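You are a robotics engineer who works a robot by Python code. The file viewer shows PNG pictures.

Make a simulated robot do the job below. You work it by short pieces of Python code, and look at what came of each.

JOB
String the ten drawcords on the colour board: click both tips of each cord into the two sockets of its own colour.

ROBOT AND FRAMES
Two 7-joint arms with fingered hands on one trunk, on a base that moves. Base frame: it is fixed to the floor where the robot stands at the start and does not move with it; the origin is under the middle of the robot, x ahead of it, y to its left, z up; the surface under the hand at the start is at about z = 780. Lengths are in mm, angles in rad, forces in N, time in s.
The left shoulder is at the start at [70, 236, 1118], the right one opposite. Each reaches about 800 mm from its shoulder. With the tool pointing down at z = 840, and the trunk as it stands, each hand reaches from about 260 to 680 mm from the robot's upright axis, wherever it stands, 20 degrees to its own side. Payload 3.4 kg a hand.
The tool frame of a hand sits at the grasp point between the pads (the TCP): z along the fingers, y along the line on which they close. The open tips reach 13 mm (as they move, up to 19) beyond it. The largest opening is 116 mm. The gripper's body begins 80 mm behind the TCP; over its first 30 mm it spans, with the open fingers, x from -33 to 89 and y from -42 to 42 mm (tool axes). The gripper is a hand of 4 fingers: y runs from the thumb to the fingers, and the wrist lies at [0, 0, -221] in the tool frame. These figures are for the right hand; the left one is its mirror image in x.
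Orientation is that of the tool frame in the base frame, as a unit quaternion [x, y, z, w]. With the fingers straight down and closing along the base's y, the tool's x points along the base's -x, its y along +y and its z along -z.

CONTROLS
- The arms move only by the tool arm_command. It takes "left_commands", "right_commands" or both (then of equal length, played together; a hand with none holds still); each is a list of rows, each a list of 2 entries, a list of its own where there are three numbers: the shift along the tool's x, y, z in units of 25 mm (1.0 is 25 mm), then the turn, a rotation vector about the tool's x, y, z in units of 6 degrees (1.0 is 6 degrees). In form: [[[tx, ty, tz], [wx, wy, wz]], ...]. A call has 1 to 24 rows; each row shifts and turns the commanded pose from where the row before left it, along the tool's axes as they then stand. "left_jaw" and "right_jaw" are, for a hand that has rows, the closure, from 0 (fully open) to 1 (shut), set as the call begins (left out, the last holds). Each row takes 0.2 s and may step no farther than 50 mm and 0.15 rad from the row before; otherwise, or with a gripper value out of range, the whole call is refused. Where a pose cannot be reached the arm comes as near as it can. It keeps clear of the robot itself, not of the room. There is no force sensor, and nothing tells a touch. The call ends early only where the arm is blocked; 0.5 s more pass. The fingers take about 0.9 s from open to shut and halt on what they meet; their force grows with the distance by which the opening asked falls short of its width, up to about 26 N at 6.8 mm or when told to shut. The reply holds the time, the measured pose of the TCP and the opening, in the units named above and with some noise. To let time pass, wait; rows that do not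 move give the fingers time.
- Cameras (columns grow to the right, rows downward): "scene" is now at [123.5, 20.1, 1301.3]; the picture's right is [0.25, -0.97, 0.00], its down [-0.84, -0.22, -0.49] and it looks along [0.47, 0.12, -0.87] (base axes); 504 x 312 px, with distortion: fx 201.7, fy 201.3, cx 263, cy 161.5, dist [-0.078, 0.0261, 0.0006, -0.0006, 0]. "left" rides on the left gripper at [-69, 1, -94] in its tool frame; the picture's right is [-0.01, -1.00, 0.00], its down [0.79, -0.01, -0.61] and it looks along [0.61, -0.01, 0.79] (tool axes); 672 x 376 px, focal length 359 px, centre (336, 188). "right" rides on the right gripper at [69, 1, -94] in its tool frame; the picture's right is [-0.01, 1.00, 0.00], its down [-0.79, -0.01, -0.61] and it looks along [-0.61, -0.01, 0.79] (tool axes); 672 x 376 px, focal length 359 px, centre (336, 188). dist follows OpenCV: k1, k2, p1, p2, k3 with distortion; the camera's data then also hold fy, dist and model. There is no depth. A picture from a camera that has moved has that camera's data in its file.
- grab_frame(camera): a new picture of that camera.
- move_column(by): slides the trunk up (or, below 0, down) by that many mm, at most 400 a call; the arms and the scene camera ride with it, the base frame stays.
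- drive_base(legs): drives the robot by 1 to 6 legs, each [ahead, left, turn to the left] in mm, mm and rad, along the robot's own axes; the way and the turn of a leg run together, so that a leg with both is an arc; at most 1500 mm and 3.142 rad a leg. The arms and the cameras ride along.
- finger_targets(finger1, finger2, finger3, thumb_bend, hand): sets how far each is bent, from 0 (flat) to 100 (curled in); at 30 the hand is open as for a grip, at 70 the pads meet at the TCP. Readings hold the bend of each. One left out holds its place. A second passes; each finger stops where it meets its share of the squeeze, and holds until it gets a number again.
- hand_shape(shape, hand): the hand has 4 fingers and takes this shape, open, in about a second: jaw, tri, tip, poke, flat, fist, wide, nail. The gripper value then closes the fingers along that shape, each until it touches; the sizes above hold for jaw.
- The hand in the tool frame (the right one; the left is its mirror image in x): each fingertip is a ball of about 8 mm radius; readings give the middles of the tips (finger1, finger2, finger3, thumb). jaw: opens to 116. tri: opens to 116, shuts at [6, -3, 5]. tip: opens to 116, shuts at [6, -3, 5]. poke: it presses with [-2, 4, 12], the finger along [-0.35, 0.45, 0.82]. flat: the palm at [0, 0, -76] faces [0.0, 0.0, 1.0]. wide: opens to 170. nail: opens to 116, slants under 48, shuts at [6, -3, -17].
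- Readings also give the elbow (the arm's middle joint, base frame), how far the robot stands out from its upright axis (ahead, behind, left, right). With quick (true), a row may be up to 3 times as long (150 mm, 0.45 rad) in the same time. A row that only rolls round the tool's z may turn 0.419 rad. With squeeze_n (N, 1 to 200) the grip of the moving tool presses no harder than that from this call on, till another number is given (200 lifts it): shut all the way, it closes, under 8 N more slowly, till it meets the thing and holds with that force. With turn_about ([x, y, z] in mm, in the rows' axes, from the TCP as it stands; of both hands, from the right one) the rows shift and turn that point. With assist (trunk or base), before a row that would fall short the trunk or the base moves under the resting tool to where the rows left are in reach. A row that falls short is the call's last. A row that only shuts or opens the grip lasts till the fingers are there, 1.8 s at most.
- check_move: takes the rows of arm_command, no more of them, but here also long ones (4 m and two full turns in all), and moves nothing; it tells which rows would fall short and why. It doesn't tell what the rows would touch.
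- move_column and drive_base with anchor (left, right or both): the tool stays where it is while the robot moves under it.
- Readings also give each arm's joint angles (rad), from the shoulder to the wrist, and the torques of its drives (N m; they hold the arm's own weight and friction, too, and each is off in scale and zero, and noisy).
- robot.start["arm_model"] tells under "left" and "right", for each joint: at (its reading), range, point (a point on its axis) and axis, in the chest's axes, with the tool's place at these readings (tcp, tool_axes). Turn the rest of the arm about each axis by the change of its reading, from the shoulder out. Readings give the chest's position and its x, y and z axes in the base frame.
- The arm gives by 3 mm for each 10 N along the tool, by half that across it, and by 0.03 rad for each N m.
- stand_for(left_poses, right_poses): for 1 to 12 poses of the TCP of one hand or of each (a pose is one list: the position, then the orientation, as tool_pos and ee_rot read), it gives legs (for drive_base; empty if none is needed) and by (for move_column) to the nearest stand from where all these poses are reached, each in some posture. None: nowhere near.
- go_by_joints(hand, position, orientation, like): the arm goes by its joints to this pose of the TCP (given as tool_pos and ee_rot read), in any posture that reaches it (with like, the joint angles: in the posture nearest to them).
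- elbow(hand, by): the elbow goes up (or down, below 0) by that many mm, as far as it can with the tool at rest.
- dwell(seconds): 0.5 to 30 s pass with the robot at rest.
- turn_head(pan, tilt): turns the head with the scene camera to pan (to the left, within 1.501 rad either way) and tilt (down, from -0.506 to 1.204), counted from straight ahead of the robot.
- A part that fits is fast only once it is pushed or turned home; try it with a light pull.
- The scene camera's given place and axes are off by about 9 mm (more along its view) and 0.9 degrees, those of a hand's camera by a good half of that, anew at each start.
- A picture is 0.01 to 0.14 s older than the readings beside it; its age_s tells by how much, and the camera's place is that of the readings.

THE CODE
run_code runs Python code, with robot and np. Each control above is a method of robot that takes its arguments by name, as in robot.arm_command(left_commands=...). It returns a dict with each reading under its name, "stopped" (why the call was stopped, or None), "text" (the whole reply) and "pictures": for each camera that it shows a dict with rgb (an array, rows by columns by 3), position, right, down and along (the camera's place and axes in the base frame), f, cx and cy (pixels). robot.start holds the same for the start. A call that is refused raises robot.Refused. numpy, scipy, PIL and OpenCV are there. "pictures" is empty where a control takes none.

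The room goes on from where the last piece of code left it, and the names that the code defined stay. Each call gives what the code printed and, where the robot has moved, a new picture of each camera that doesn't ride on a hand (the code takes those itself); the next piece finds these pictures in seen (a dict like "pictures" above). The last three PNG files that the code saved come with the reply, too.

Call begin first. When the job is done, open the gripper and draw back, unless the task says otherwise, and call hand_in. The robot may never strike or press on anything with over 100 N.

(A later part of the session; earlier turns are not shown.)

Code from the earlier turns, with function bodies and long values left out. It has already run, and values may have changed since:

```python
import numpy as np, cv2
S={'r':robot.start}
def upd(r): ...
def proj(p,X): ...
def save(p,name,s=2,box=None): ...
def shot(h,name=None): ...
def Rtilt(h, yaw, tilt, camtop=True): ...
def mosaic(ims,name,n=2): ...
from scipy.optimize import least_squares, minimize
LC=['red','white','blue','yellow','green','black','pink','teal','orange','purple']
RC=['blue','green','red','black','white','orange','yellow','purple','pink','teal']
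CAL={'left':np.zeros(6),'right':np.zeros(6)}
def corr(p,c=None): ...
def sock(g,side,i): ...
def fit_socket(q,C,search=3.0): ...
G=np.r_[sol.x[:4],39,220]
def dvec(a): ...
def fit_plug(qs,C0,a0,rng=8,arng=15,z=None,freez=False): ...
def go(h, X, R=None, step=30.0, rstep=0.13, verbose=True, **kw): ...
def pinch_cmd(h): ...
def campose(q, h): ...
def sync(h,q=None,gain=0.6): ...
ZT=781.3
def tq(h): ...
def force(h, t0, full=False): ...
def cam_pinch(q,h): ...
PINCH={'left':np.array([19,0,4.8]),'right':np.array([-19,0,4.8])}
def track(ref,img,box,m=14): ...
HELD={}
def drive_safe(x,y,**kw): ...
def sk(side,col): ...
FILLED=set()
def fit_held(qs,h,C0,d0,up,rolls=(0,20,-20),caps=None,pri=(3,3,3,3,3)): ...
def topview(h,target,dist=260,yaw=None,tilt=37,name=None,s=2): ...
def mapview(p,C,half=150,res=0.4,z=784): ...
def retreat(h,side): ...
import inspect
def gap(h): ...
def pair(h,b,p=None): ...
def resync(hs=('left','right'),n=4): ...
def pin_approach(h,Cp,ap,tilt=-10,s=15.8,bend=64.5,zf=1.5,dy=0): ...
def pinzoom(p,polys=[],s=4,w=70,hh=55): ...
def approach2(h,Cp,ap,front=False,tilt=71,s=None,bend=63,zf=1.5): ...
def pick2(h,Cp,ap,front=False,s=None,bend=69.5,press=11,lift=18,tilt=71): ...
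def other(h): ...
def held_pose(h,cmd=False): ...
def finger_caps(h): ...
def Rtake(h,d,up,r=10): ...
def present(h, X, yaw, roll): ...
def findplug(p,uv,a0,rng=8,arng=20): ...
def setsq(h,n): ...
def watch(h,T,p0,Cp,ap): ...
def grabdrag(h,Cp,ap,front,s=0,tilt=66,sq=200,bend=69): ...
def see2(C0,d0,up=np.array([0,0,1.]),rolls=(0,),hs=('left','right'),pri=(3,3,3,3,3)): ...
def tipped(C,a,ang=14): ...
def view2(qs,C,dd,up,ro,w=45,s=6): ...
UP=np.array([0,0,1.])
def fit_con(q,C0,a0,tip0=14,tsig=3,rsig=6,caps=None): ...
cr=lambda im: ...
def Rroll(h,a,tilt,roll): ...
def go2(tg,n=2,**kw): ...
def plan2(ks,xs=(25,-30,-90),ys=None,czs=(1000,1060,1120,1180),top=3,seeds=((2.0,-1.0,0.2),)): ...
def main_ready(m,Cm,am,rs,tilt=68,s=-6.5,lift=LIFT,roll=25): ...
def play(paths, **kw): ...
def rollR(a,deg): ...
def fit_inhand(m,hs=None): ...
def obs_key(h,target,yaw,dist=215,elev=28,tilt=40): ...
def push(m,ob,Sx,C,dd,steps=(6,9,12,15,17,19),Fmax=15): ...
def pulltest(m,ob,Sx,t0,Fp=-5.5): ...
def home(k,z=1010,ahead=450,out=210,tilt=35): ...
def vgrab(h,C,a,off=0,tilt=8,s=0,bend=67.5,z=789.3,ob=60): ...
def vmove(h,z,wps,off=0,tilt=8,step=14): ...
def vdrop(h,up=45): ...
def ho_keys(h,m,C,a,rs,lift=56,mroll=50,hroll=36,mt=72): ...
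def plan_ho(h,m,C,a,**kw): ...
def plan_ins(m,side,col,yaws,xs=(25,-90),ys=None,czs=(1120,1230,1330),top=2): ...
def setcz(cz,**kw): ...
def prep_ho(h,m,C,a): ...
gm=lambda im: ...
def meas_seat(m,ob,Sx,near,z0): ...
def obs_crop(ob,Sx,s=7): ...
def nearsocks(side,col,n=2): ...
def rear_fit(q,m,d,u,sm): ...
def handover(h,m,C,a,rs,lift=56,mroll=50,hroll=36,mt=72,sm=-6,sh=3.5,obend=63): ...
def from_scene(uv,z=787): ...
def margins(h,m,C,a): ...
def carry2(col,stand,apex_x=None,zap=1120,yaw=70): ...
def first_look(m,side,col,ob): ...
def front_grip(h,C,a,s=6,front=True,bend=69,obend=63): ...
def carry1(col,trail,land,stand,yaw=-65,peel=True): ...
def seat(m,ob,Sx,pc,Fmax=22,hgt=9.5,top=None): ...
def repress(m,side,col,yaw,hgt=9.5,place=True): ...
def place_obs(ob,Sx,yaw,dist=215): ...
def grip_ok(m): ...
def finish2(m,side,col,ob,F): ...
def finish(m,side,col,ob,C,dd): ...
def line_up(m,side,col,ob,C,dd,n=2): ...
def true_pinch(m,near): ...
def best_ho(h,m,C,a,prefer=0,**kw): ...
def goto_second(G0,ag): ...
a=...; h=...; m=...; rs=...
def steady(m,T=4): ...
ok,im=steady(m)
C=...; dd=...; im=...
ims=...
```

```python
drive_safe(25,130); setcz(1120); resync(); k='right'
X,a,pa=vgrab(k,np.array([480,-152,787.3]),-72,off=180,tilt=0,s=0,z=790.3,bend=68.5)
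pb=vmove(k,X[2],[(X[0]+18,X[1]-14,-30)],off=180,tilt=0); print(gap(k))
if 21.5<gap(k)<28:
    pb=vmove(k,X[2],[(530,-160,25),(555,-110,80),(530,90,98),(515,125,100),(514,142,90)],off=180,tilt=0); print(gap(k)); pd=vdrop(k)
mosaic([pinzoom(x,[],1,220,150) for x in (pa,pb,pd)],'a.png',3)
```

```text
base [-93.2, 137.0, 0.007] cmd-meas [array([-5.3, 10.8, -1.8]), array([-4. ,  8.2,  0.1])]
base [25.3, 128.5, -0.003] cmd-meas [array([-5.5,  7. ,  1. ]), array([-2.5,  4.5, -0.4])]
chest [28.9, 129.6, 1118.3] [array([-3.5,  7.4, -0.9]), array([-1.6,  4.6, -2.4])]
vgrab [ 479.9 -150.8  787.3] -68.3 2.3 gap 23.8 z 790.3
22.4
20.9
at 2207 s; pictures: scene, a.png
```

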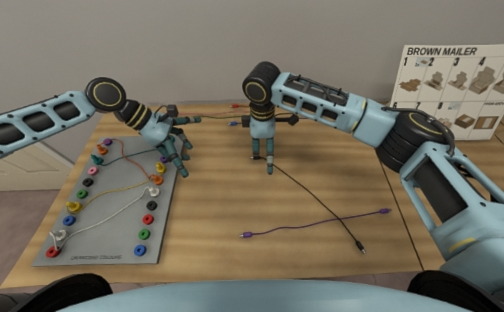

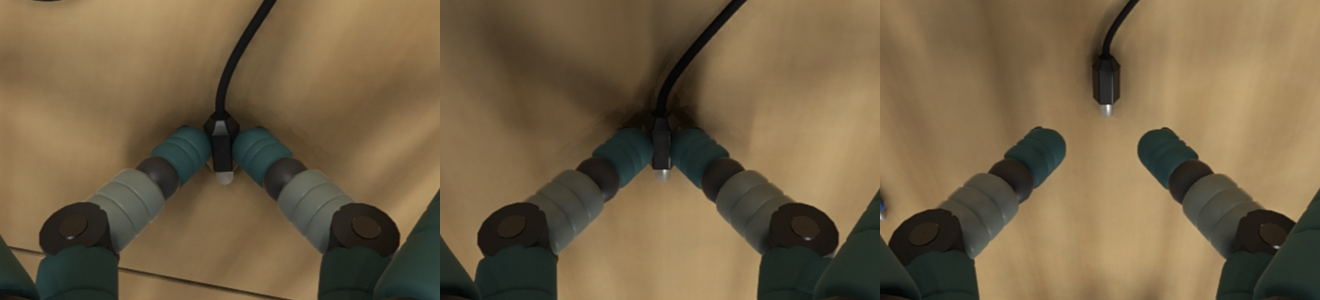

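```python
def unflip(k):
    X=pinch_cmd(k); go(k,[X[0]-20,X[1]-30,910],verbose=False); go(k,[X[0]-20,X[1]-40,930],Rtilt(k,180,5),verbose=False); home(k)
def first_ho(Ct,a0,prefer=0):
    h,m='left','right'
    rs,st=best_ho(h,m,Ct,a0,prefer); drive_safe(st[0],st[1]); setcz(st[2]); resync()
    C,a,im=prep_ho(h,m,Ct,a0); mg=margins(h,m,C,a); print(mg)
    if mg[rs]<0.1: rs=-rs
    return handover(h,m,C,a,rs)
unflip('right'); h,m='left','right'
ims=first_ho(np.array([514,140,787.3]),90); mosaic(ims,'b.png',4)
r2=plan_ins('right','R','black',(-75,),xs=(-90,-130),top=2)
```

```text
best 0.45 rs -1 (25, 200, 1120)
base [26.8, 200.8, -0.002] cmd-meas [array([ 1.6, -1.2,  0.6]), array([-0.3, -0.3,  2.2])]
prep [515.8 142.9 787.3] 88.5 3.04
{1: np.float64(0.36), -1: np.float64(0.4)}
touch at 785.9 F 4.4 plug [515.9 144.  787.3] 84.1 s 2.9 lat 0.2 dz -0.7 score 2.68
zt 787.4 z 783.6 F 11.7 gap 24.6
s helper 3.2 fix (np.float64(0.5), np.float64(-3.0), np.float64(3.26), np.float64(1.0)) gaps 23.9 23.9 [[-18.2, 12.2, 6.3], [-19.7, -11.7, 6.3]]
yaw -75
  0.83 base(-130,500) cz 1230 {'right': [1.1, 0.6, -1.6, 1.5, 1.5, -1.0, -2.4], 'left': [1.1, 0.8, -1.5, 1.8, 1.4, -0.7, -1.9]}
  0.81 base(-130,420) cz 1230 {'right': [1.1, 0.4, -1.6, 1.4, 1.4, -1.0, -2.2], 'left': [1.0, 1.0, -1.4, 1.9, 1.6, -0.7, -2.2]}
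at 2251 s; pictures: scene, b.png
```

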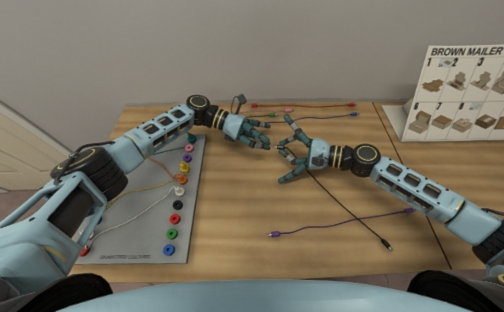

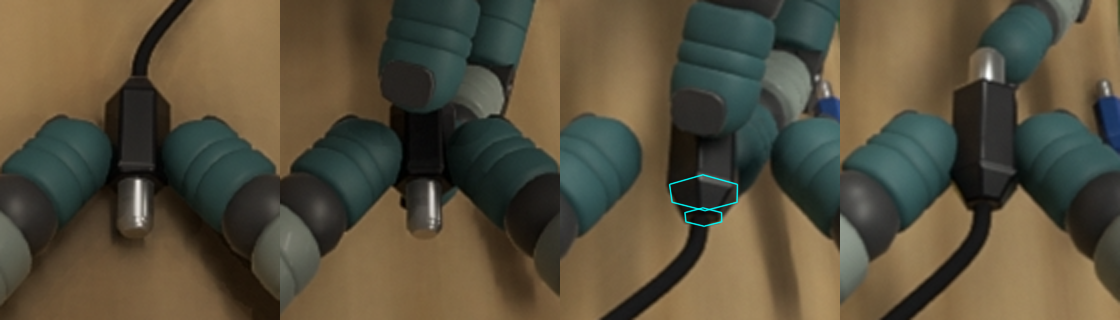

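```python
_src=inspect.getsource(carry1).replace("peel=True):","peel=True,pre_x=None):").replace("    if peel:\n","    if pre_x is not None:\n        drive_to(pre_x,basepose()[1]); resync(); P=pinch_cmd(m)\n    if peel:\n"); exec(_src); SRC_carry1=_src
im=carry1('black',(258,-118),np.array([410,65]),(-115,440,1220),yaw=-72,pre_x=-100)
C,dd,im2=first_look(m,'R','black',h); save(im2,'a.png',1); save(im,'b.png',1)
```

```text
base [-98.2, 203.7, -0.002] cmd-meas [array([-4.3,  2.3, -1.1]), array([-2.6,  0.6, -1.4])]
base [-112.2, 399.8, 0.004] cmd-meas [array([ 3.7, -0.6, -0.8]), array([-0.1,  1. , -1.8])]
base [-119.2, 439.7, -0.006] cmd-meas [array([-0.7, -2.7, -0.1]), array([-0.1,  1.4, -1.6])]
chest [-113.0, 438.1, 1219.8] [array([ 0.7, -0.9,  1.2]), array([-0.8,  0.1,  0.6])]
gap 23.2
C-pinch [ 0.  -1.5 -3.4] dir [-0.6 -0.3] roll 34 tip-hole [ 0.1  0.5 19.3] 3.35 gap 23.2
C-pinch [ 0.1 -0.5 -3.9] dir [-0.3 -0.7] roll 33 tip-hole [ 0.7 -0.6  9.6] 3.0 gap 23.2
C-pinch [ 0.2 -1.8 -3. ] dir [ 0.1 -0.9] roll 34 tip-hole [-1.3 -0.3  3.3] 2.81 gap 23.2
at 2312 s; pictures: scene, a.png, b.png
```

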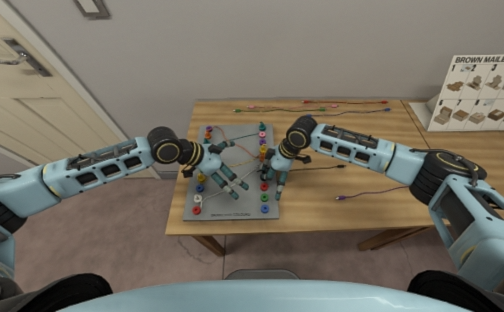

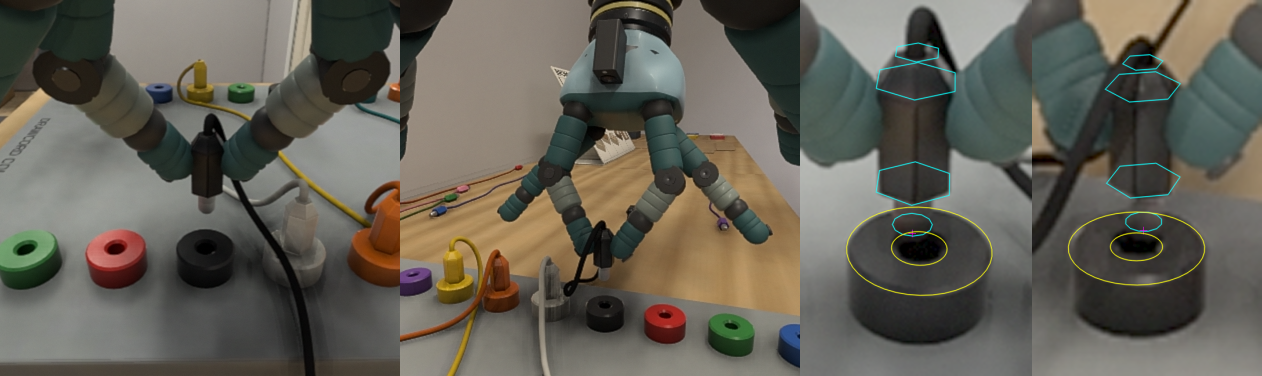

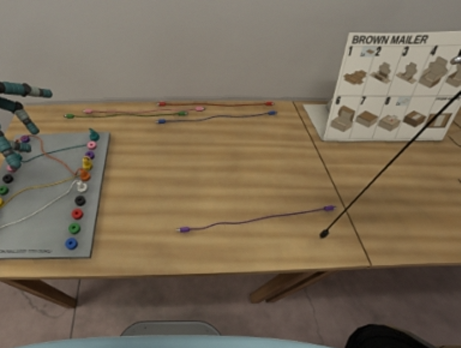

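```python
ims=finish(m,'R','black',h,C,dd); mosaic(ims,'a.png',4)
if len(ims)==4:
    retreat('right','R'); home('left'); home('right')
```

```text
[(6, [-0.1, -1.2, 5.7]), (10, [-0.7, -1.9, 9.9]), (13, [-1.0, -1.5, 8.3])] gap 23.4
after push C-S [ 0.7 -0.6 14.4] dir [-0.5 -4.1] 2.72 pinch-S [ 1.2  0.2 16.7]
seat [(5, 5.2, 14.1), (9, 6.2, 14.1), (12, 9.6, 13.4), (15, 15.0, 13.6), (17, 17.8, 14.2), (19, 23.5, 12.1)]
at 2342 s; pictures: scene, a.png
```

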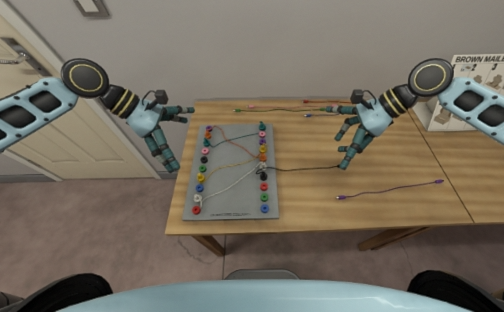

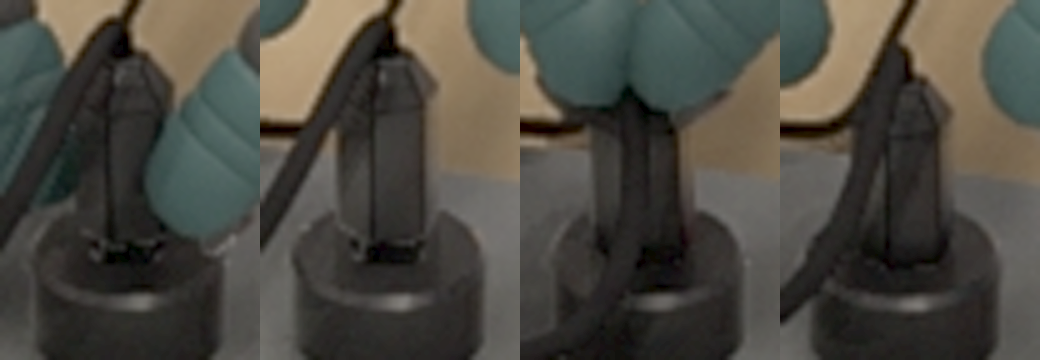

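```python
def second_ho(G0,ag):
    h,m='right','left'; Ct=np.r_[G0[0]+10,G0[1]-15,787.3]
    rs,st=best_ho(h,m,Ct,ag); drive_safe(st[0],st[1]); setcz(st[2]); resync()
    C,a,im=prep_ho(h,m,Ct,ag); mg=margins(h,m,C,a); print(mg); return C,a,im,max(mg,key=mg.get)
G0=from_scene((344,166)); print(G0); h,m='right','left'
C,a,im,rs=second_ho(G0,-86); save(im,'b.png',1)
r2=plan_ins('left','L','black',(72,),top=2)
```

```text
[388.2 144.9 787. ]
best 0.45 rs -1 (-30, 200, 1180)
base [-82.4, 201.6, 0.008] cmd-meas [array([ 2.8,  3. , -1.2]), array([ 6.6, -2.7,  2. ])]
base [-31.4, 202.6, -0.0] cmd-meas [array([-0.9,  5.1,  0.5]), array([1.8, 0.3, 2.1])]
chest [-28.2, 200.9, 1181.6] [array([ 2.3,  3.5, -0.8]), array([4.8, 0.6, 0.4])]
prep [399.3 140.1 787.3] -87.0 3.3
{1: np.float64(0.4), -1: np.float64(0.44)}
yaw 72
  0.80 base(-90,600) cz 1230 {'left': [1.1, 0.5, -1.6, 1.3, 1.5, -1.0, -2.4], 'right': [1.1, 0.8, -1.5, 1.8, 1.5, -0.7, -2.0]}
  0.79 base(-90,600) cz 1120 {'left': [1.3, 0.6, -1.5, 1.5, 1.6, -1.2, -2.3], 'right': [1.3, 0.9, -1.4, 1.9, 1.6, -0.9, -1.9]}
at 2355 s; pictures: scene, b.png
```

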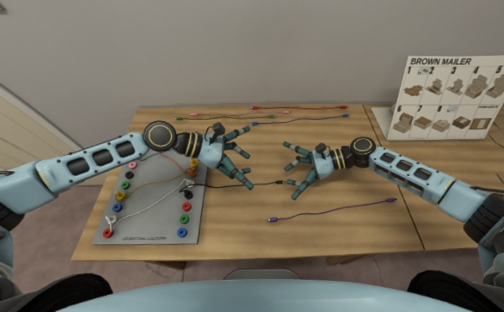

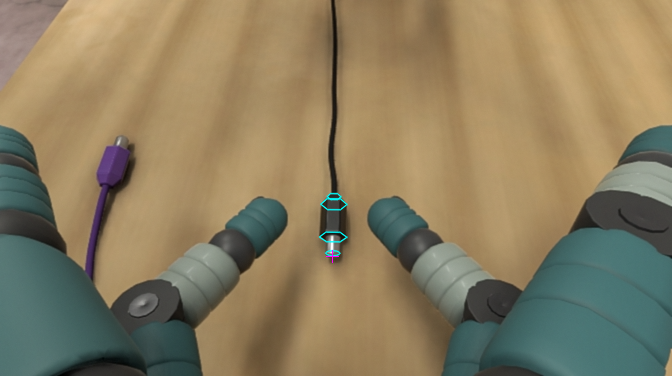

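```python
def grip_ok(m):
    T=np.array(S['r'][m+'_fingertips'])
    if not(21.8<gap(m)<26 and abs(T[1,1]+T[2,1])<6.5): return False
    return steady(m,2.5)[0]
ims=handover(h,m,C,a,-1); mosaic(ims,'b.png',4)
if len(ims)==4 and grip_ok(m):
    im=carry2('black',(-90,580,1210),apex_x=375,yaw=72); save(im,'c.png',1)
    C,dd,im2=first_look(m,'L','black',h); save(im2,'a.png',1)
```

```text
touch at 786.8 F 6.4 plug [398.8 140.7 787.3] -87.6 s 4.5 lat 1.0 dz 1.1 score 2.91
zt 788.9 z 784.9 F 12.9 gap 25.8
s helper 4.4 fix (np.float64(0.0), np.float64(0.0), np.float64(3.45), np.float64(0.8)) gaps 24.4 24.4 [[18.3, 12.2, 5.5], [19.0, -12.2, 6.0]]
drift px [0. 0.] 1.0 gap 24.4
chest [-28.3, 200.3, 1232.6] [array([-2.9,  0.1, -0.6]), array([-1.6,  0.1,  0.6])]
base [-93.5, 398.1, -0.004] cmd-meas [array([0.6, 1.7, 1.1]), array([-4.9, -1. , -0.5])]
base [-87.5, 577.9, 0.003] cmd-meas [array([2.2, 1. , 0.1]), array([-1.6, -1.8,  0.9])]
chest [-83.4, 576.8, 1207.9] [array([ 0.2, -0.6,  0.6]), array([ 1.1, -0.8, -1.8])]
gap 24.4
C-pinch [-0.2 -0.6 -6.1] dir [-1.6 -2.4] roll 33 tip-hole [-0.3 -2.3 18.1] 3.47 gap 24.4
C-pinch [-0.3 -0.1 -5.9] dir [ 1.  -0.2] roll 29 tip-hole [-0.2  0.1  8.4] 3.2 gap 24.4
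C-pinch [-0.4 -0.3 -6. ] dir [ 0.3 -1.5] roll 29 tip-hole [-0.5 -0.4  3.8] 3.07 gap 24.4
at 2438 s; pictures: scene, b.png, c.png, a.png
```

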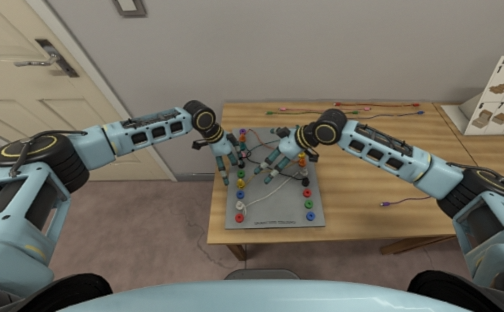

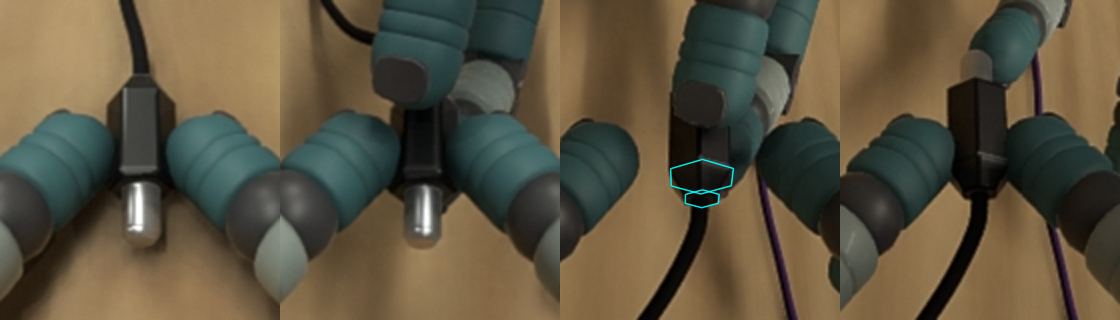

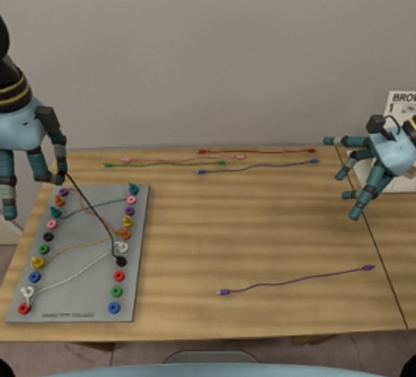

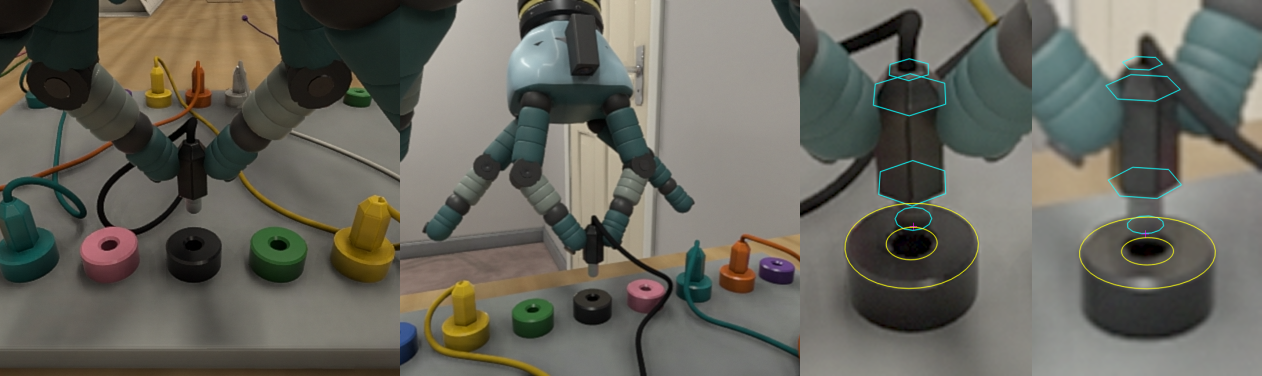

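```python
ims=finish(m,'L','black',h,C,dd); mosaic(ims,'a.png',4)
if len(ims)==4:
    save(shot(h)['rgb'][::-1,::-1].copy(),'b.png',1)
    retreat(m,'L'); home('right'); home('left')
    best_ho('left','right',np.array([272,163,787.3]),97,xs=(-90,-150,-210))
    r2=plan_ins('right','R','purple',(-72,),top=2)
```

```text
[(6, [-1.1, 1.6, 6.4]), (10, [-1.5, 1.2, 9.5]), (13, [-2.1, 0.6, 9.3])] gap 22.3
after push C-S [ 0.6  1.1 11.1] dir [-3.1  1.4] 2.81 pinch-S [ 1.1  1.7 18.7]
seat [(5, 5.7, 16.1), (9, 11.3, 13.4), (12, 15.1, 13.1), (15, 19.5, 13.1), (17, 21.9, 12.4), (19, 26.6, 13.4)]
best 0.45 rs -1 (-210, 220, 1180)
yaw -72
  0.80 base(25,420) cz 1230 {'right': [1.2, 0.4, -1.6, 1.4, 1.4, -1.0, -2.2], 'left': [1.0, 1.0, -1.4, 1.9, 1.5, -0.7, -2.1]}
  0.69 base(25,360) cz 1120 {'right': [1.4, 0.3, -1.6, 1.4, 1.5, -1.2, -2.0], 'left': [1.1, 1.3, -1.2, 2.0, 1.8, -1.0, -2.2]}
at 2468 s; pictures: scene, a.png, b.png
```

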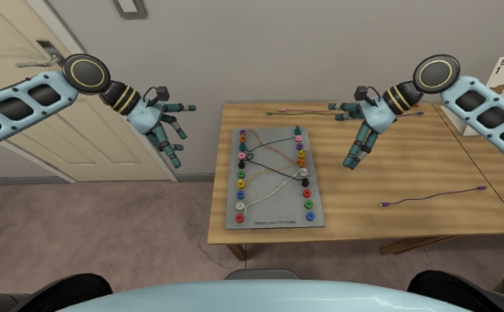

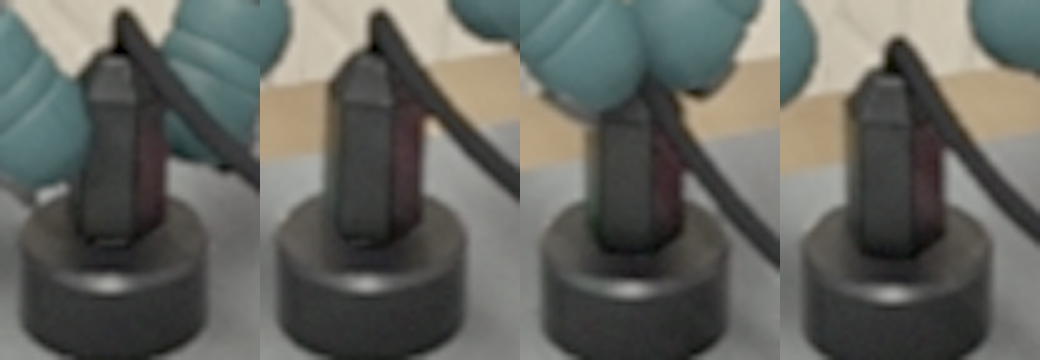

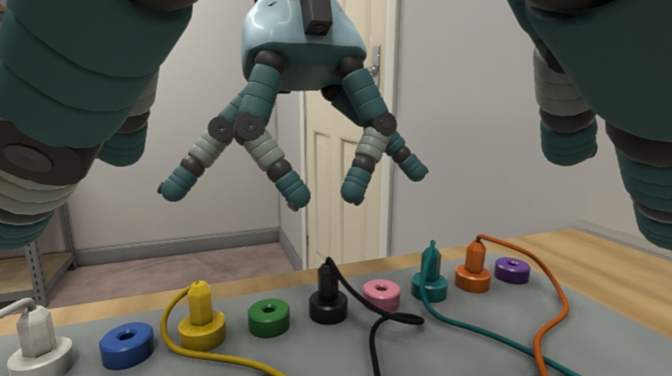

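```python
def first_ho(Ct,a0,prefer=0,**kw):
    h,m='left','right'
    rs,st=best_ho(h,m,Ct,a0,prefer,**kw); drive_safe(st[0],st[1]); setcz(st[2]); resync()
    C,a,im=prep_ho(h,m,Ct,a0); mg=margins(h,m,C,a); print(mg)
    if mg[rs]<0.1: rs=-rs
    return handover(h,m,C,a,rs)
h,m='left','right'
ims=first_ho(np.array([272,163,787.3]),97,xs=(-150,-210)); mosaic(ims,'b.png',4)
if len(ims)==4 and grip_ok(m):
    im=carry1('purple',(430,-110),np.array([495,70]),(25,418,1210),yaw=-72,pre_x=0)
    C,dd,im2=first_look(m,'R','purple',h); save(im2,'a.png',1)
```

```text
best 0.45 rs -1 (-210, 220, 1180)
base [-211.2, 218.5, 0.005] cmd-meas [array([-0.8,  2.9,  1.8]), array([-0.1,  0.5,  0.7])]
chest [-207.1, 218.1, 1180.9] [array([-1.5,  3.4,  0.3]), array([ 0.7,  2.4, -0.2])]
prep [272.8 166.4 787.3] 96.1 3.32
{1: np.float64(-0.0), -1: np.float64(0.43)}
touch at 785.9 F 6.0 plug [275.8 166.4 787.3] 95.6 s 5.5 lat -0.2 dz 0.5 score 3.11
zt 787.9 z 783.9 F 11.9 gap 25.2
s helper 4.9 fix (np.float64(0.5), np.float64(-2.5), np.float64(3.5), np.float64(0.8)) gaps 23.7 24.9 [[-19.1, 11.8, 6.3], [-19.3, -13.1, 5.6]]
drift px [0. 0.] 1.0 gap 24.9
base [-2.2, 217.2, 0.002] cmd-meas [array([-2.1,  0.8,  0.6]), array([-1.2, -0.9,  1.2])]
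base [26.2, 426.4, -0.006] cmd-meas [array([ 2.3,  2.8, -0.6]), array([ 2.1, -2.5, -0.9])]
chest [28.7, 422.0, 1207.5] [array([-0.1, -0.6, -0.3]), array([-0.6,  0.9,  2.6])]
gap 25.0
C-pinch [-0.3  0.6 -5.4] dir [-1.7 -1.9] roll 30 tip-hole [-0.3  2.1 20.7] 3.29 gap 25.0
C-pinch [-0.  2. -6.] dir [-0.1 -0.2] roll 32 tip-hole [-0.6 -0.4  9.7] 2.94 gap 25.0
C-pinch [-0.3  1.9 -6. ] dir [ 0.2 -2.9] roll 30 tip-hole [ 0.3 -0.1  3.9] 2.92 gap 25.0
at 2563 s; pictures: scene, b.png, a.png
```

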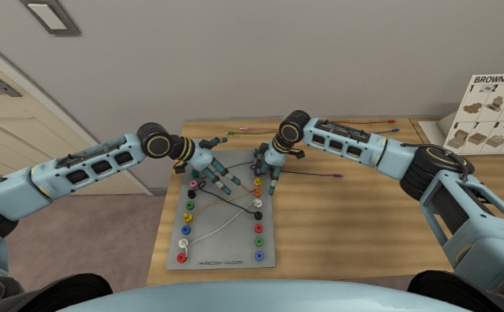

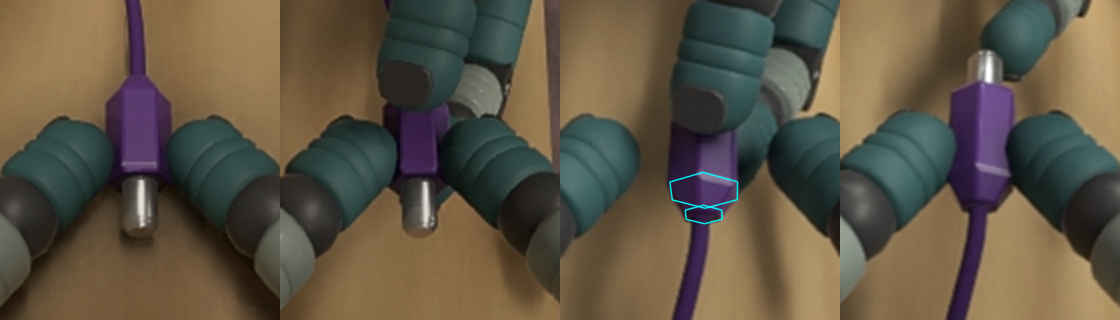

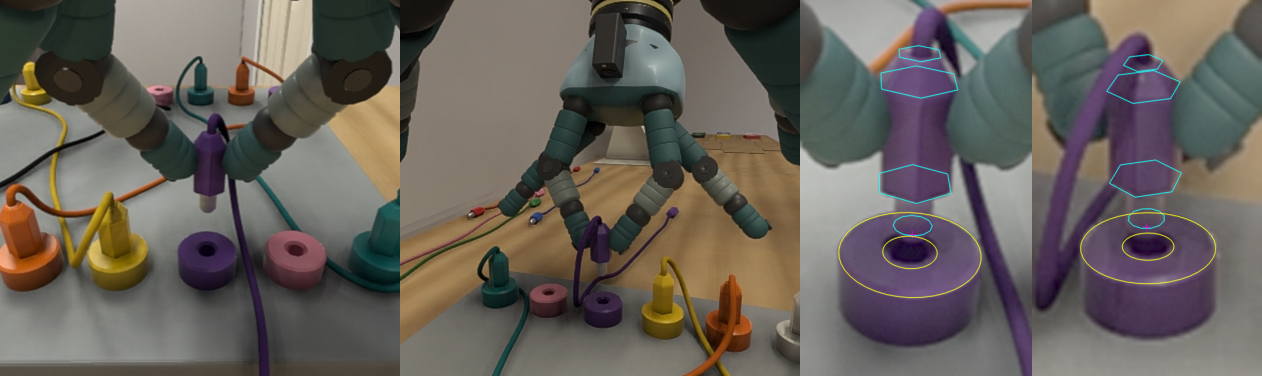

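```python
G0=from_scene((338,176)); print(G0)
ims=finish(m,'R','purple',h,C,dd); mosaic(ims,'a.png',4)
if len(ims)==4:
    retreat('right','R'); home('left'); home('right')
    h,m='right','left'; C,a,im,rs=second_ho(G0,-91); save(im,'b.png',1)
    r2=plan_ins('left','L','purple',(60,72),czs=(1060,1120,1180),top=2)
```

```text
[484.5 159.7 787. ]
[(6, [-0.6, -0.7, 3.9]), (10, [0.4, -0.8, 6.6]), (13, [-0.8, -1.4, 7.7])] gap 25.0
after push C-S [-0.2  0.1 11.3] dir [-0.9 -0.8] 2.38 pinch-S [-0.4 -0.8 17. ]
seat [(5, 6.5, 15.5), (9, 12.0, 14.2), (12, 17.5, 14.2), (15, 21.0, 14.1), (17, 24.7, 13.0)]
best 0.43 rs 1 (25, 140, 1180)
base [-93.5, 422.5, 0.001] cmd-meas [array([-4.2, -2.3,  0.3]), array([-4. , -4.4, -1. ])]
base [-91.3, 143.5, -0.002] cmd-meas [array([-4.3, -1.7,  0.4]), array([-1.7, -4. , -3.5])]
base [30.8, 134.6, 0.001] cmd-meas [array([ 0.2, -4.9,  0.2]), array([ 1.7, -6.8, -2.6])]
chest [33.1, 137.2, 1178.8] [array([-1.1, -4. , -1. ]), array([ 1.6, -6.3, -3.6])]
prep [494.7 147.  787.3] -97.1 3.29
{1: np.float64(0.47), -1: np.float64(0.25)}
yaw 60
  0.37 base(25,420) cz 1060 {'left': [1.3, 0.9, -1.3, 1.3, 1.7, -1.5, -2.7], 'right': [1.6, 0.2, -1.5, 1.6, 1.3, -1.0, -1.2]}
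  0.30 base(25,420) cz 1120 {'left': [1.2, 0.8, -1.3, 1.3, 1.7, -1.4, -2.8], 'right': [1.5, 0.2, -1.6, 1.6, 1.2, -0.9, -1.2]}
yaw 72
  0.37 base(25,420) cz 1060 {'left': [1.3, 0.9, -1.3, 1.3, 1.7, -1.5, -2.7], 'right': [1.5, 0.2, -1.4, 1.4, 1.5, -1.0, -1.7]}
  0.30 base(25,420) cz 1120 {'left': [1.2, 0.8, -1.3, 1.3, 1.7, -1.4, -2.8], 'right': [1.4, 0.2, -1.5, 1.4, 1.5, -0.9, -1.7]}
at 2606 s; pictures: scene, a.png, b.png
```

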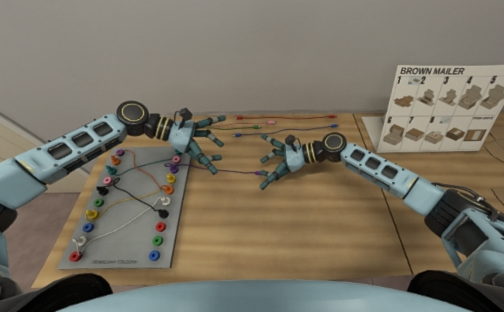

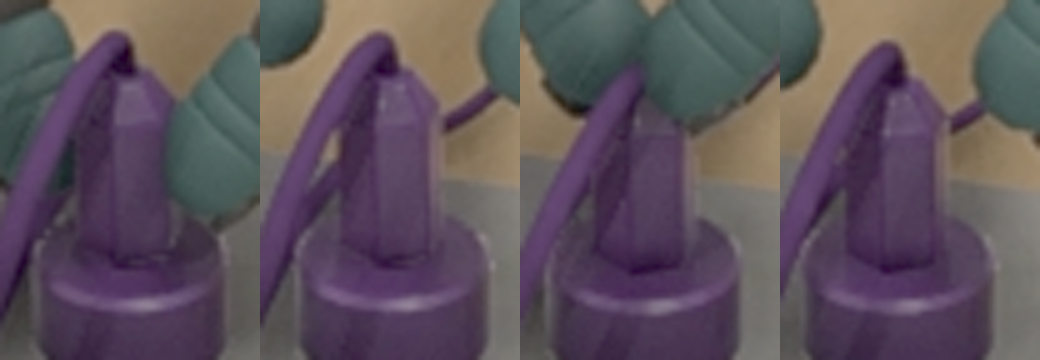

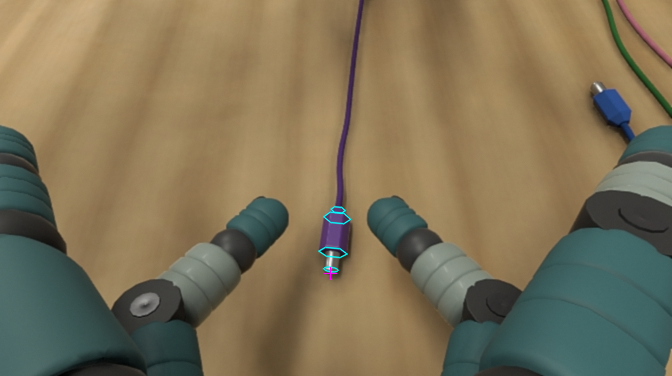

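```python
_s=inspect.getsource(fit_socket).replace("search=3.0):","search=3.0,hw=0.35):").replace("0.35*sc(c,4.4)","hw*sc(c,4.4)"); exec(_s)
def refine_cam(p,socks,verbose=True):
    q=corr(p); obs=[];Xs=[];w=[]
    for s,i in socks:
        C=sock(G,s,i); uv=proj(q,C)[0]; rad=13*q['f']/((C-q['position'])@q['along']); fl=(s,i) in FILLED
        if not(rad<uv[0]<672-rad and rad*.6<uv[1]<376-rad*.6): continue
        X,scv=fit_socket(q,C,2.4,0 if fl else 0.35); obs.append(proj(q,X)[0]); Xs.append(C); w.append(0.6 if fl else 1.)
    if not obs: return q
    obs=np.array(obs); c0=CAL[p['hand']]; w=np.array(w)[:,None]
    f=lambda e:np.r_[((proj(corr(p,c0+e),Xs)-obs)*w/0.35).ravel(),e[:3]/0.8,e[3:]/2.0]
    s=least_squares(f,np.zeros(6),loss='soft_l1')
    if verbose: print(p['hand'],'cam fix',s.x,'res',np.round(np.abs(s.fun[:-6]).reshape(-1,2).max(1)*.35,1))
    return corr(p,c0+s.x)
def nearsocks(side,col,own=False):
    i=(LC if side=='L' else RC).index(col); return [(side,j) for j in range(max(0,i-2),min(10,i+3)) if own or j!=i]
def measure(h,side,col,ob,verbose=False):
    Sx=sk(side,col); near=nearsocks(side,col,True)
    qs=[refine_cam(shot(k),near,verbose) for k in (h,ob)]
    tp,tR=campose(qs[0],h); pc=tp+tR@(np.array(S['r'][h+'_fingertips'])[1:3].mean(0)); HELD[h]['pc']=tp+tR@PINCH[h]
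    up=tR[:,0]*(1 if h=='right' else -1); up=up-UP*up[2]; up/=np.linalg.norm(up)
    C0=tp+tR@HELD[h]['Ct']; d0=tR@HELD[h]['dt']; d0=d0/np.linalg.norm(d0)
    C,dd,ro,scv=fit_held(qs,h,C0,d0,up,(HELD[h]['ro'],))
    HELD[h].update(Ct=tR.T@(C-tp),dt=tR.T@dd,ro=ro)
    print('C-pinch',C-pc,'dir',np.degrees(dd[:2]),'roll',round(ro),'tip-hole',C+19.7*dd-Sx,round(scv,2),'gap',round(gap(h),1))
    return C,dd,ro,up,qs
ims=handover(h,m,C,a,rs); mosaic(ims,'b.png',4)
if len(ims)==4 and grip_ok(m):
    im=carry2('purple',(25,420,1080),yaw=66)
    measure(m,'L','purple',h,True)
    C,dd,im2=first_look(m,'L','purple',h); save(im2,'a.png',1)
```

```text
touch at 786.8 F 5.0 plug [496.9 146.2 787.3] -97.4 s 5.4 lat 0.3 dz 2.6 score 3.19
zt 788.5 z 784.7 F 11.1 gap 24.6
s helper 4.4 fix (np.float64(1.0), np.float64(-1.0), np.float64(3.36), np.float64(0.6)) gaps 24.5 24.5 [[18.3, 11.6, 6.6], [19.1, -12.9, 5.9]]
drift px [0. 0.] 1.0 gap 24.5
chest [34.7, 137.6, 1231.2] [array([ 1.2, -0.2,  1.8]), array([-1.7,  2.6,  2.7])]
base [26.3, 423.5, -0.003] cmd-meas [array([-1.1, -2.3,  0.4]), array([0.2, 0.3, 0.8])]
chest [29.8, 424.7, 1078.1] [array([0. , 0.9, 0.3]), array([-0.2, -0.2, -0.8])]
gap 23.0
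left cam fix [-0.6  0.9  0.3 -0.7 -0.4 -0.5] res [0.1 0.1 0.1]
right cam fix [-1.  -0.8  0.1  0.9 -1.  -0.2] res [0.1 0.1 0.1]
C-pinch [ 0.2 -1.4 -4.5] dir [-2.  -2.4] roll 35 tip-hole [-0.3 -2.6 17.7] 3.13 gap 23.0
C-pinch [ 0.2 -1.4 -4.5] dir [-2.1 -2.1] roll 36 tip-hole [-0.3 -2.5 17.7] 3.13 gap 23.0
C-pinch [ 0.3 -1.1 -4.4] dir [ 0.  -0.8] roll 34 tip-hole [-0.  -0.8  9.1] 3.09 gap 23.0
C-pinch [ 0.1 -1.2 -4.5] dir [ 0.5 -0.2] roll 29 tip-hole [-0.1  0.1  4.2] 2.82 gap 23.0
at 2689 s; pictures: scene, b.png, a.png
```

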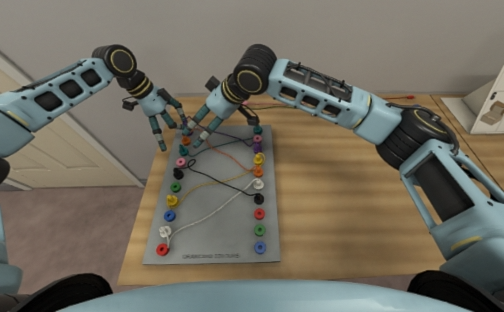

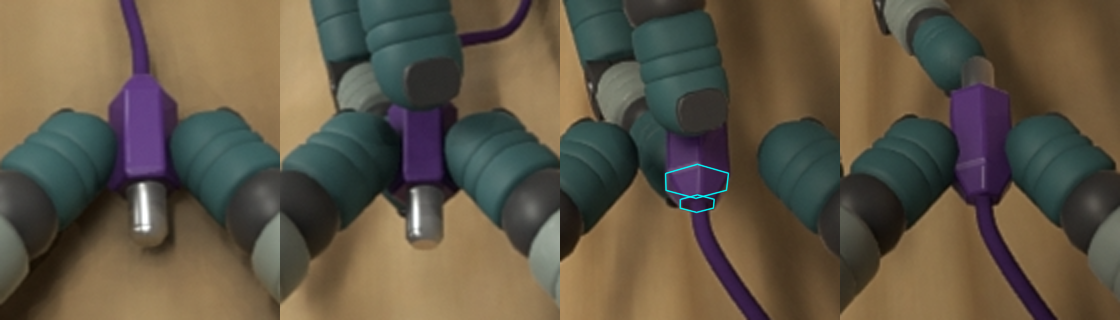

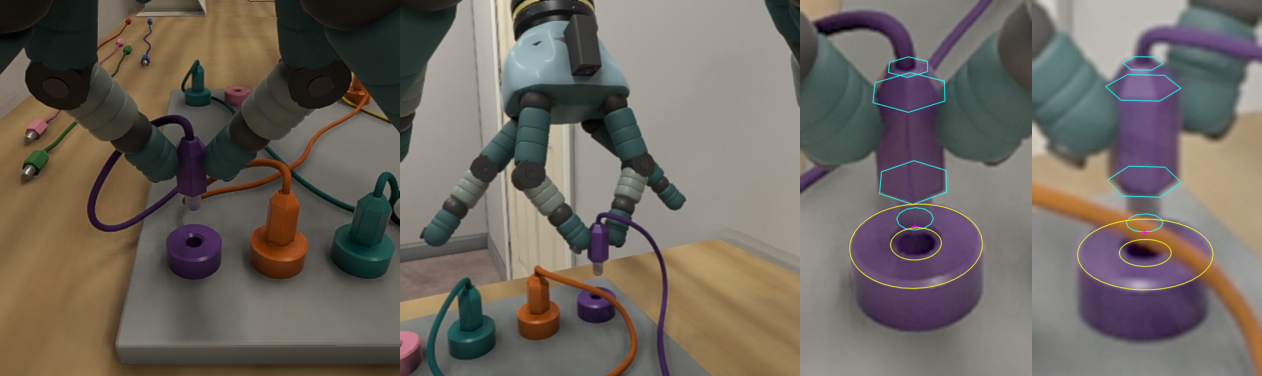

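```python
ims=finish(m,'L','purple',h,C,dd); mosaic(ims,'a.png',4)
if len(ims)==4:
    retreat(m,'L'); home('right'); home('left')
    def farview(k,y,x=470,z=960,yaw=0):
        go(k,[x,y,z],Rtilt(k,yaw,52),verbose=False); p=shot(k); return p
    pair('left',20); pair('right',20)
    try:
        p1=topview('left',[660,480,785],300,-60,37); home('left')
        p2=topview('right',[650,200,785],300,60,37); home('right')
        mosaic([mapview(p1,[690,450],170,0.55),mapview(p2,[690,180],170,0.55)],'b.png')
    except RuntimeError as e: print(e)
```

```text
[(6, [-0.6, 0.6, 4.4]), (10, [-1.0, 0.9, 7.2]), (13, [-1.3, 0.7, 7.9])] gap 22.2
after push C-S [ 0.3  0.8 11.9] dir [1.6 2.3] 2.75 pinch-S [-0.6  1.8 16.2]
seat [(5, 4.6, 14.0), (9, 7.3, 14.4), (12, 10.8, 14.7), (15, 16.8, 14.7), (17, 19.7, 12.8), (19, 25.6, 13.3)]
at 2730 s; pictures: scene, a.png, b.png
```

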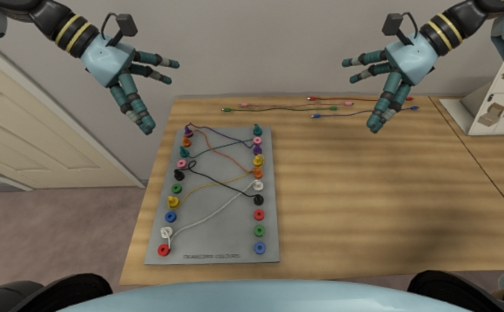

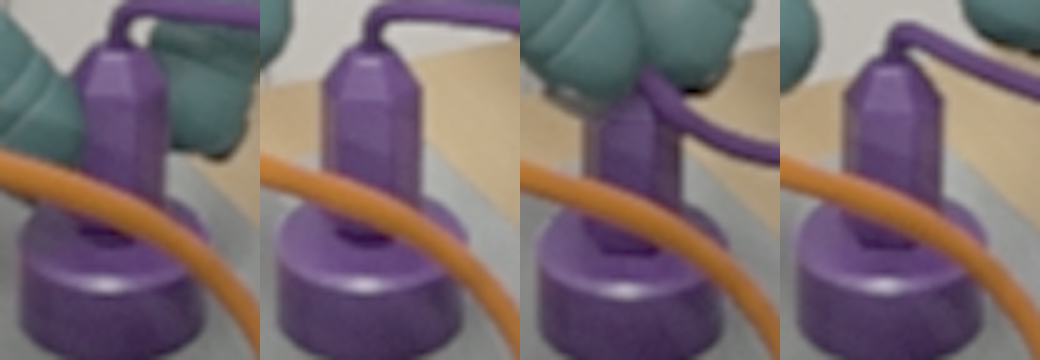

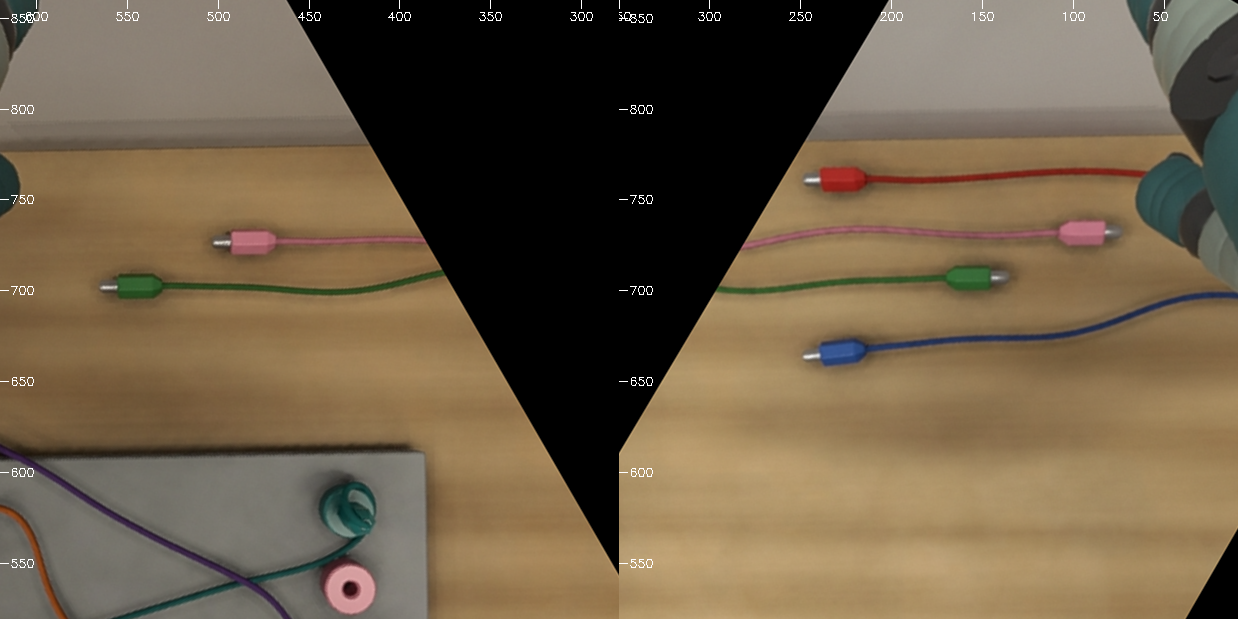

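```python
def rake(k,C,a,D,path,tilt=30,yaw=0,z=790.3,back=0):
    R=Rtilt(k,yaw,tilt); C=np.r_[C[:2],ZT+6]
    go(k,[C[0]-90,C[1],900],R,verbose=False); pair(k,70); go(k,[C[0]+D-4,C[1],828],R,verbose=False)
    p=shot(k); q=corr(p); sync(k,q,0.8); C,a,scv=fit_plug([q],C,a,8,12); pc=cam_pinch(q,k); d=dvec(np.radians(a))
    X=pinch_cmd(k)+(C+[D,0,0]+back*d-pc)*[1,1,0]; X[2]=805; go(k,X,R,verbose=False); t0=tq(k)
    X[2]=z+1.5; go(k,X,R,step=5,verbose=False); pa=shot(k); X[2]+=z-(cam_pinch(corr(pa),k)[2]+X[2])/2; go(k,X,R,verbose=False)
    print('rake',C,round(a,1),round(scv,2),'z',round(X[2],1),'F',force(k,t0,True)); ims=[pa]
    for x,y in path: go(k,[x,y,X[2]],R,step=10,verbose=False); ims.append(shot(k))
    go(k,pinch_cmd(k)+[8,0,45],R,verbose=False); ims.append(shot(k)); return ims
setcz(1080); resync()
ims=rake('right',[666,227],96,19,[(650,224),(560,212)],back=1); mosaic([pinzoom(x,[],1,160,150) for x in ims],'a.png',4)
```

```text
rake [666.  227.  787.3] 84.9 1.94 z 790.3 F [ 0.1 -0.3  1.9]
at 2745 s; pictures: scene, a.png
```

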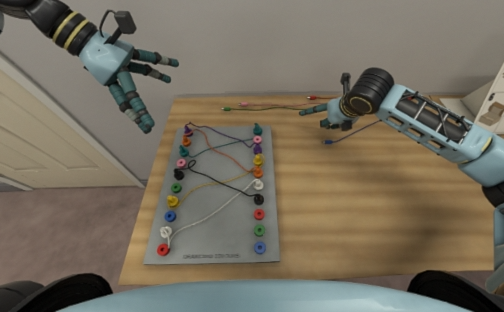

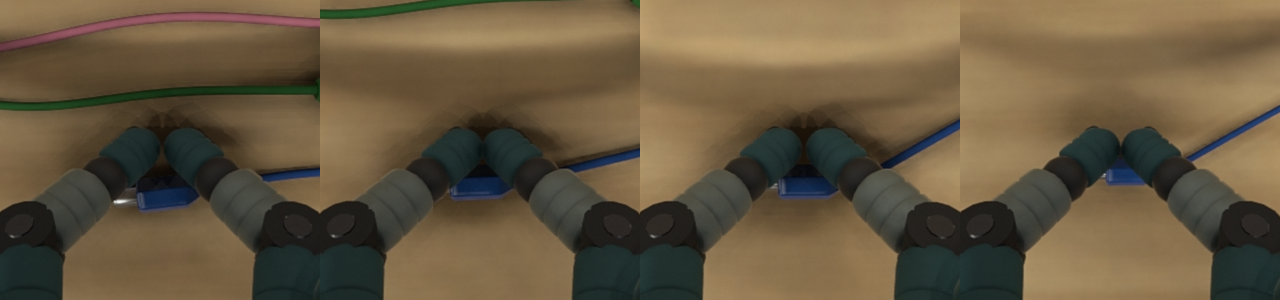

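```python
k='right'; go(k,[520,190,900],Rtilt(k,60,12),verbose=False); drive_safe(25,300); resync()
X,a,pa=vgrab(k,np.array([543,208,787.3]),92,off=0,tilt=10,s=0,z=790.3,bend=68.5)
pb=vmove(k,X[2],[(X[0]-20,X[1]-15,100)],tilt=10); print(gap(k))
if 21<gap(k)<28:
    pb=vmove(k,X[2],[(480,125,105),(474,142,90)],tilt=10); print(gap(k)); pd=vdrop(k); home(k)
mosaic([pinzoom(x,[],1,220,150) for x in (pa,pb,pd)],'a.png',3)
r2=plan_ins('right','R','blue',(-72,),xs=(-150,-210,-270),top=2)
```

```text
base [26.9, 300.0, -0.004] cmd-meas [array([ 2.5, -2.3, -0.2]), array([ 2.7, -2.9,  1.5])]
vgrab [544.7 211.3 787.3] 91.5 3.12 gap 23.5 z 789.4
26.2
25.1
yaw -72
  0.81 base(-270,420) cz 1120 {'right': [1.3, 0.5, -1.5, 1.5, 1.6, -1.2, -2.2], 'left': [1.2, 1.0, -1.3, 2.0, 1.7, -0.9, -2.0]}
  0.80 base(-150,500) cz 1330 {'right': [0.9, 0.7, -1.7, 1.6, 1.2, -0.8, -2.2], 'left': [0.8, 0.8, -1.6, 2.0, 0.8, -0.6, -1.5]}
at 2766 s; pictures: scene, a.png
```

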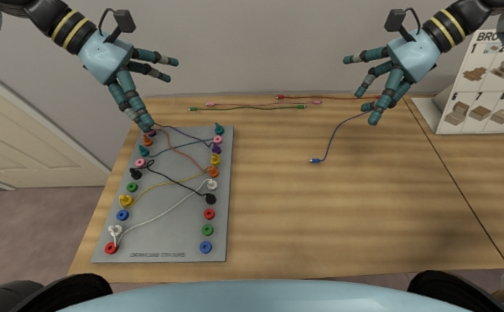

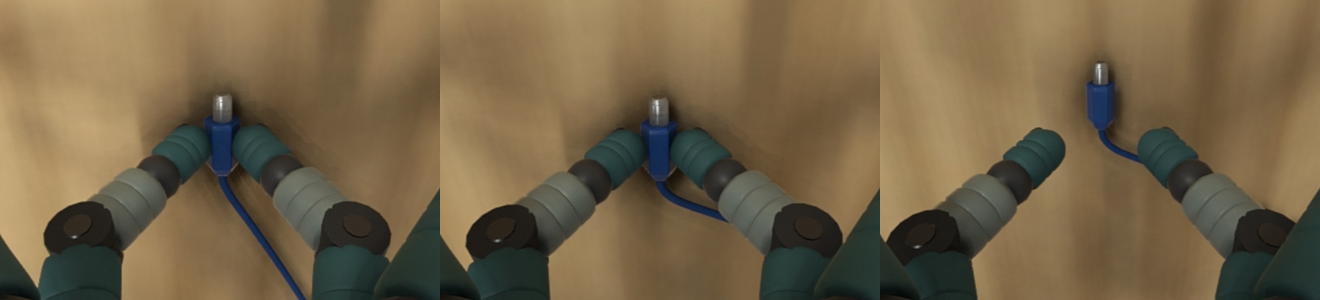

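```python
h,m='left','right'
ims=first_ho(np.array([474,142,787.3]),90,-1); mosaic(ims,'b.png',4)
if len(ims)==4 and grip_ok(m):
    im=carry1('blue',(390,-30),np.array([320,70]),(-225,440,1210),yaw=-72,pre_x=-140); save(im,'c.png',1)
    C,dd,im2=first_look(m,'R','blue',h); save(im2,'a.png',1)
```

```text
best 0.45 rs -1 (-30, 200, 1120)
base [-32.5, 201.1, -0.002] cmd-meas [array([-3.5, -0.3,  0.3]), array([-5.5, -0.5,  2.4])]
chest [-26.7, 204.6, 1121.0] [array([-3.2, -0.1,  1. ]), array([-5.6, -0.2,  3.5])]
prep [474.7 140.1 787.3] 90.0 3.69
{1: np.float64(0.39), -1: np.float64(0.37)}
touch at 785.0 F 4.8 plug [475.  141.7 787.3] 89.7 s 3.8 lat 1.0 dz -1.1 score 3.45
zt 786.6 z 783.0 F 11.5 gap 24.9
s helper 3.9 fix (np.float64(-1.5), np.float64(0.0), np.float64(3.74), np.float64(-0.2)) gaps 23.5 23.5 [[-19.7, 12.0, 5.6], [-18.8, -11.5, 6.5]]
drift px [0. 0.] 1.0 gap 23.5
base [-136.0, 205.2, 0.004] cmd-meas [array([ 6. ,  5.2, -0.7]), array([ 3.9,  4.7, -2.1])]
base [-224.2, 397.0, -0.0] cmd-meas [array([-1.7, -6.1,  1.8]), array([-1.4, -0.7,  0.9])]
base [-226.1, 440.2, -0.002] cmd-meas [array([-2.7, -7.5,  2.1]), array([-0. ,  0.4,  0.1])]
chest [-225.1, 444.8, 1208.8] [array([ 0.5,  1.4, -0.2]), array([-0.2,  0.2,  0.5])]
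gap 23.5
C-pinch [ 0.3  0.9 -5.9] dir [-0.9  2. ] roll 26 tip-hole [-0.2  2.9 18.8] 2.96 gap 23.5
C-pinch [ 0.1  3.5 -7.7] dir [-0.1 -3.6] roll 29 tip-hole [-0.4  1.3  7.9] 2.93 gap 23.5
C-pinch [-0.   3.6 -7.7] dir [ 1.2 -1. ] roll 30 tip-hole [0.9 0.8 3. ] 2.76 gap 23.5
at 2869 s; pictures: scene, b.png, c.png, a.png
```

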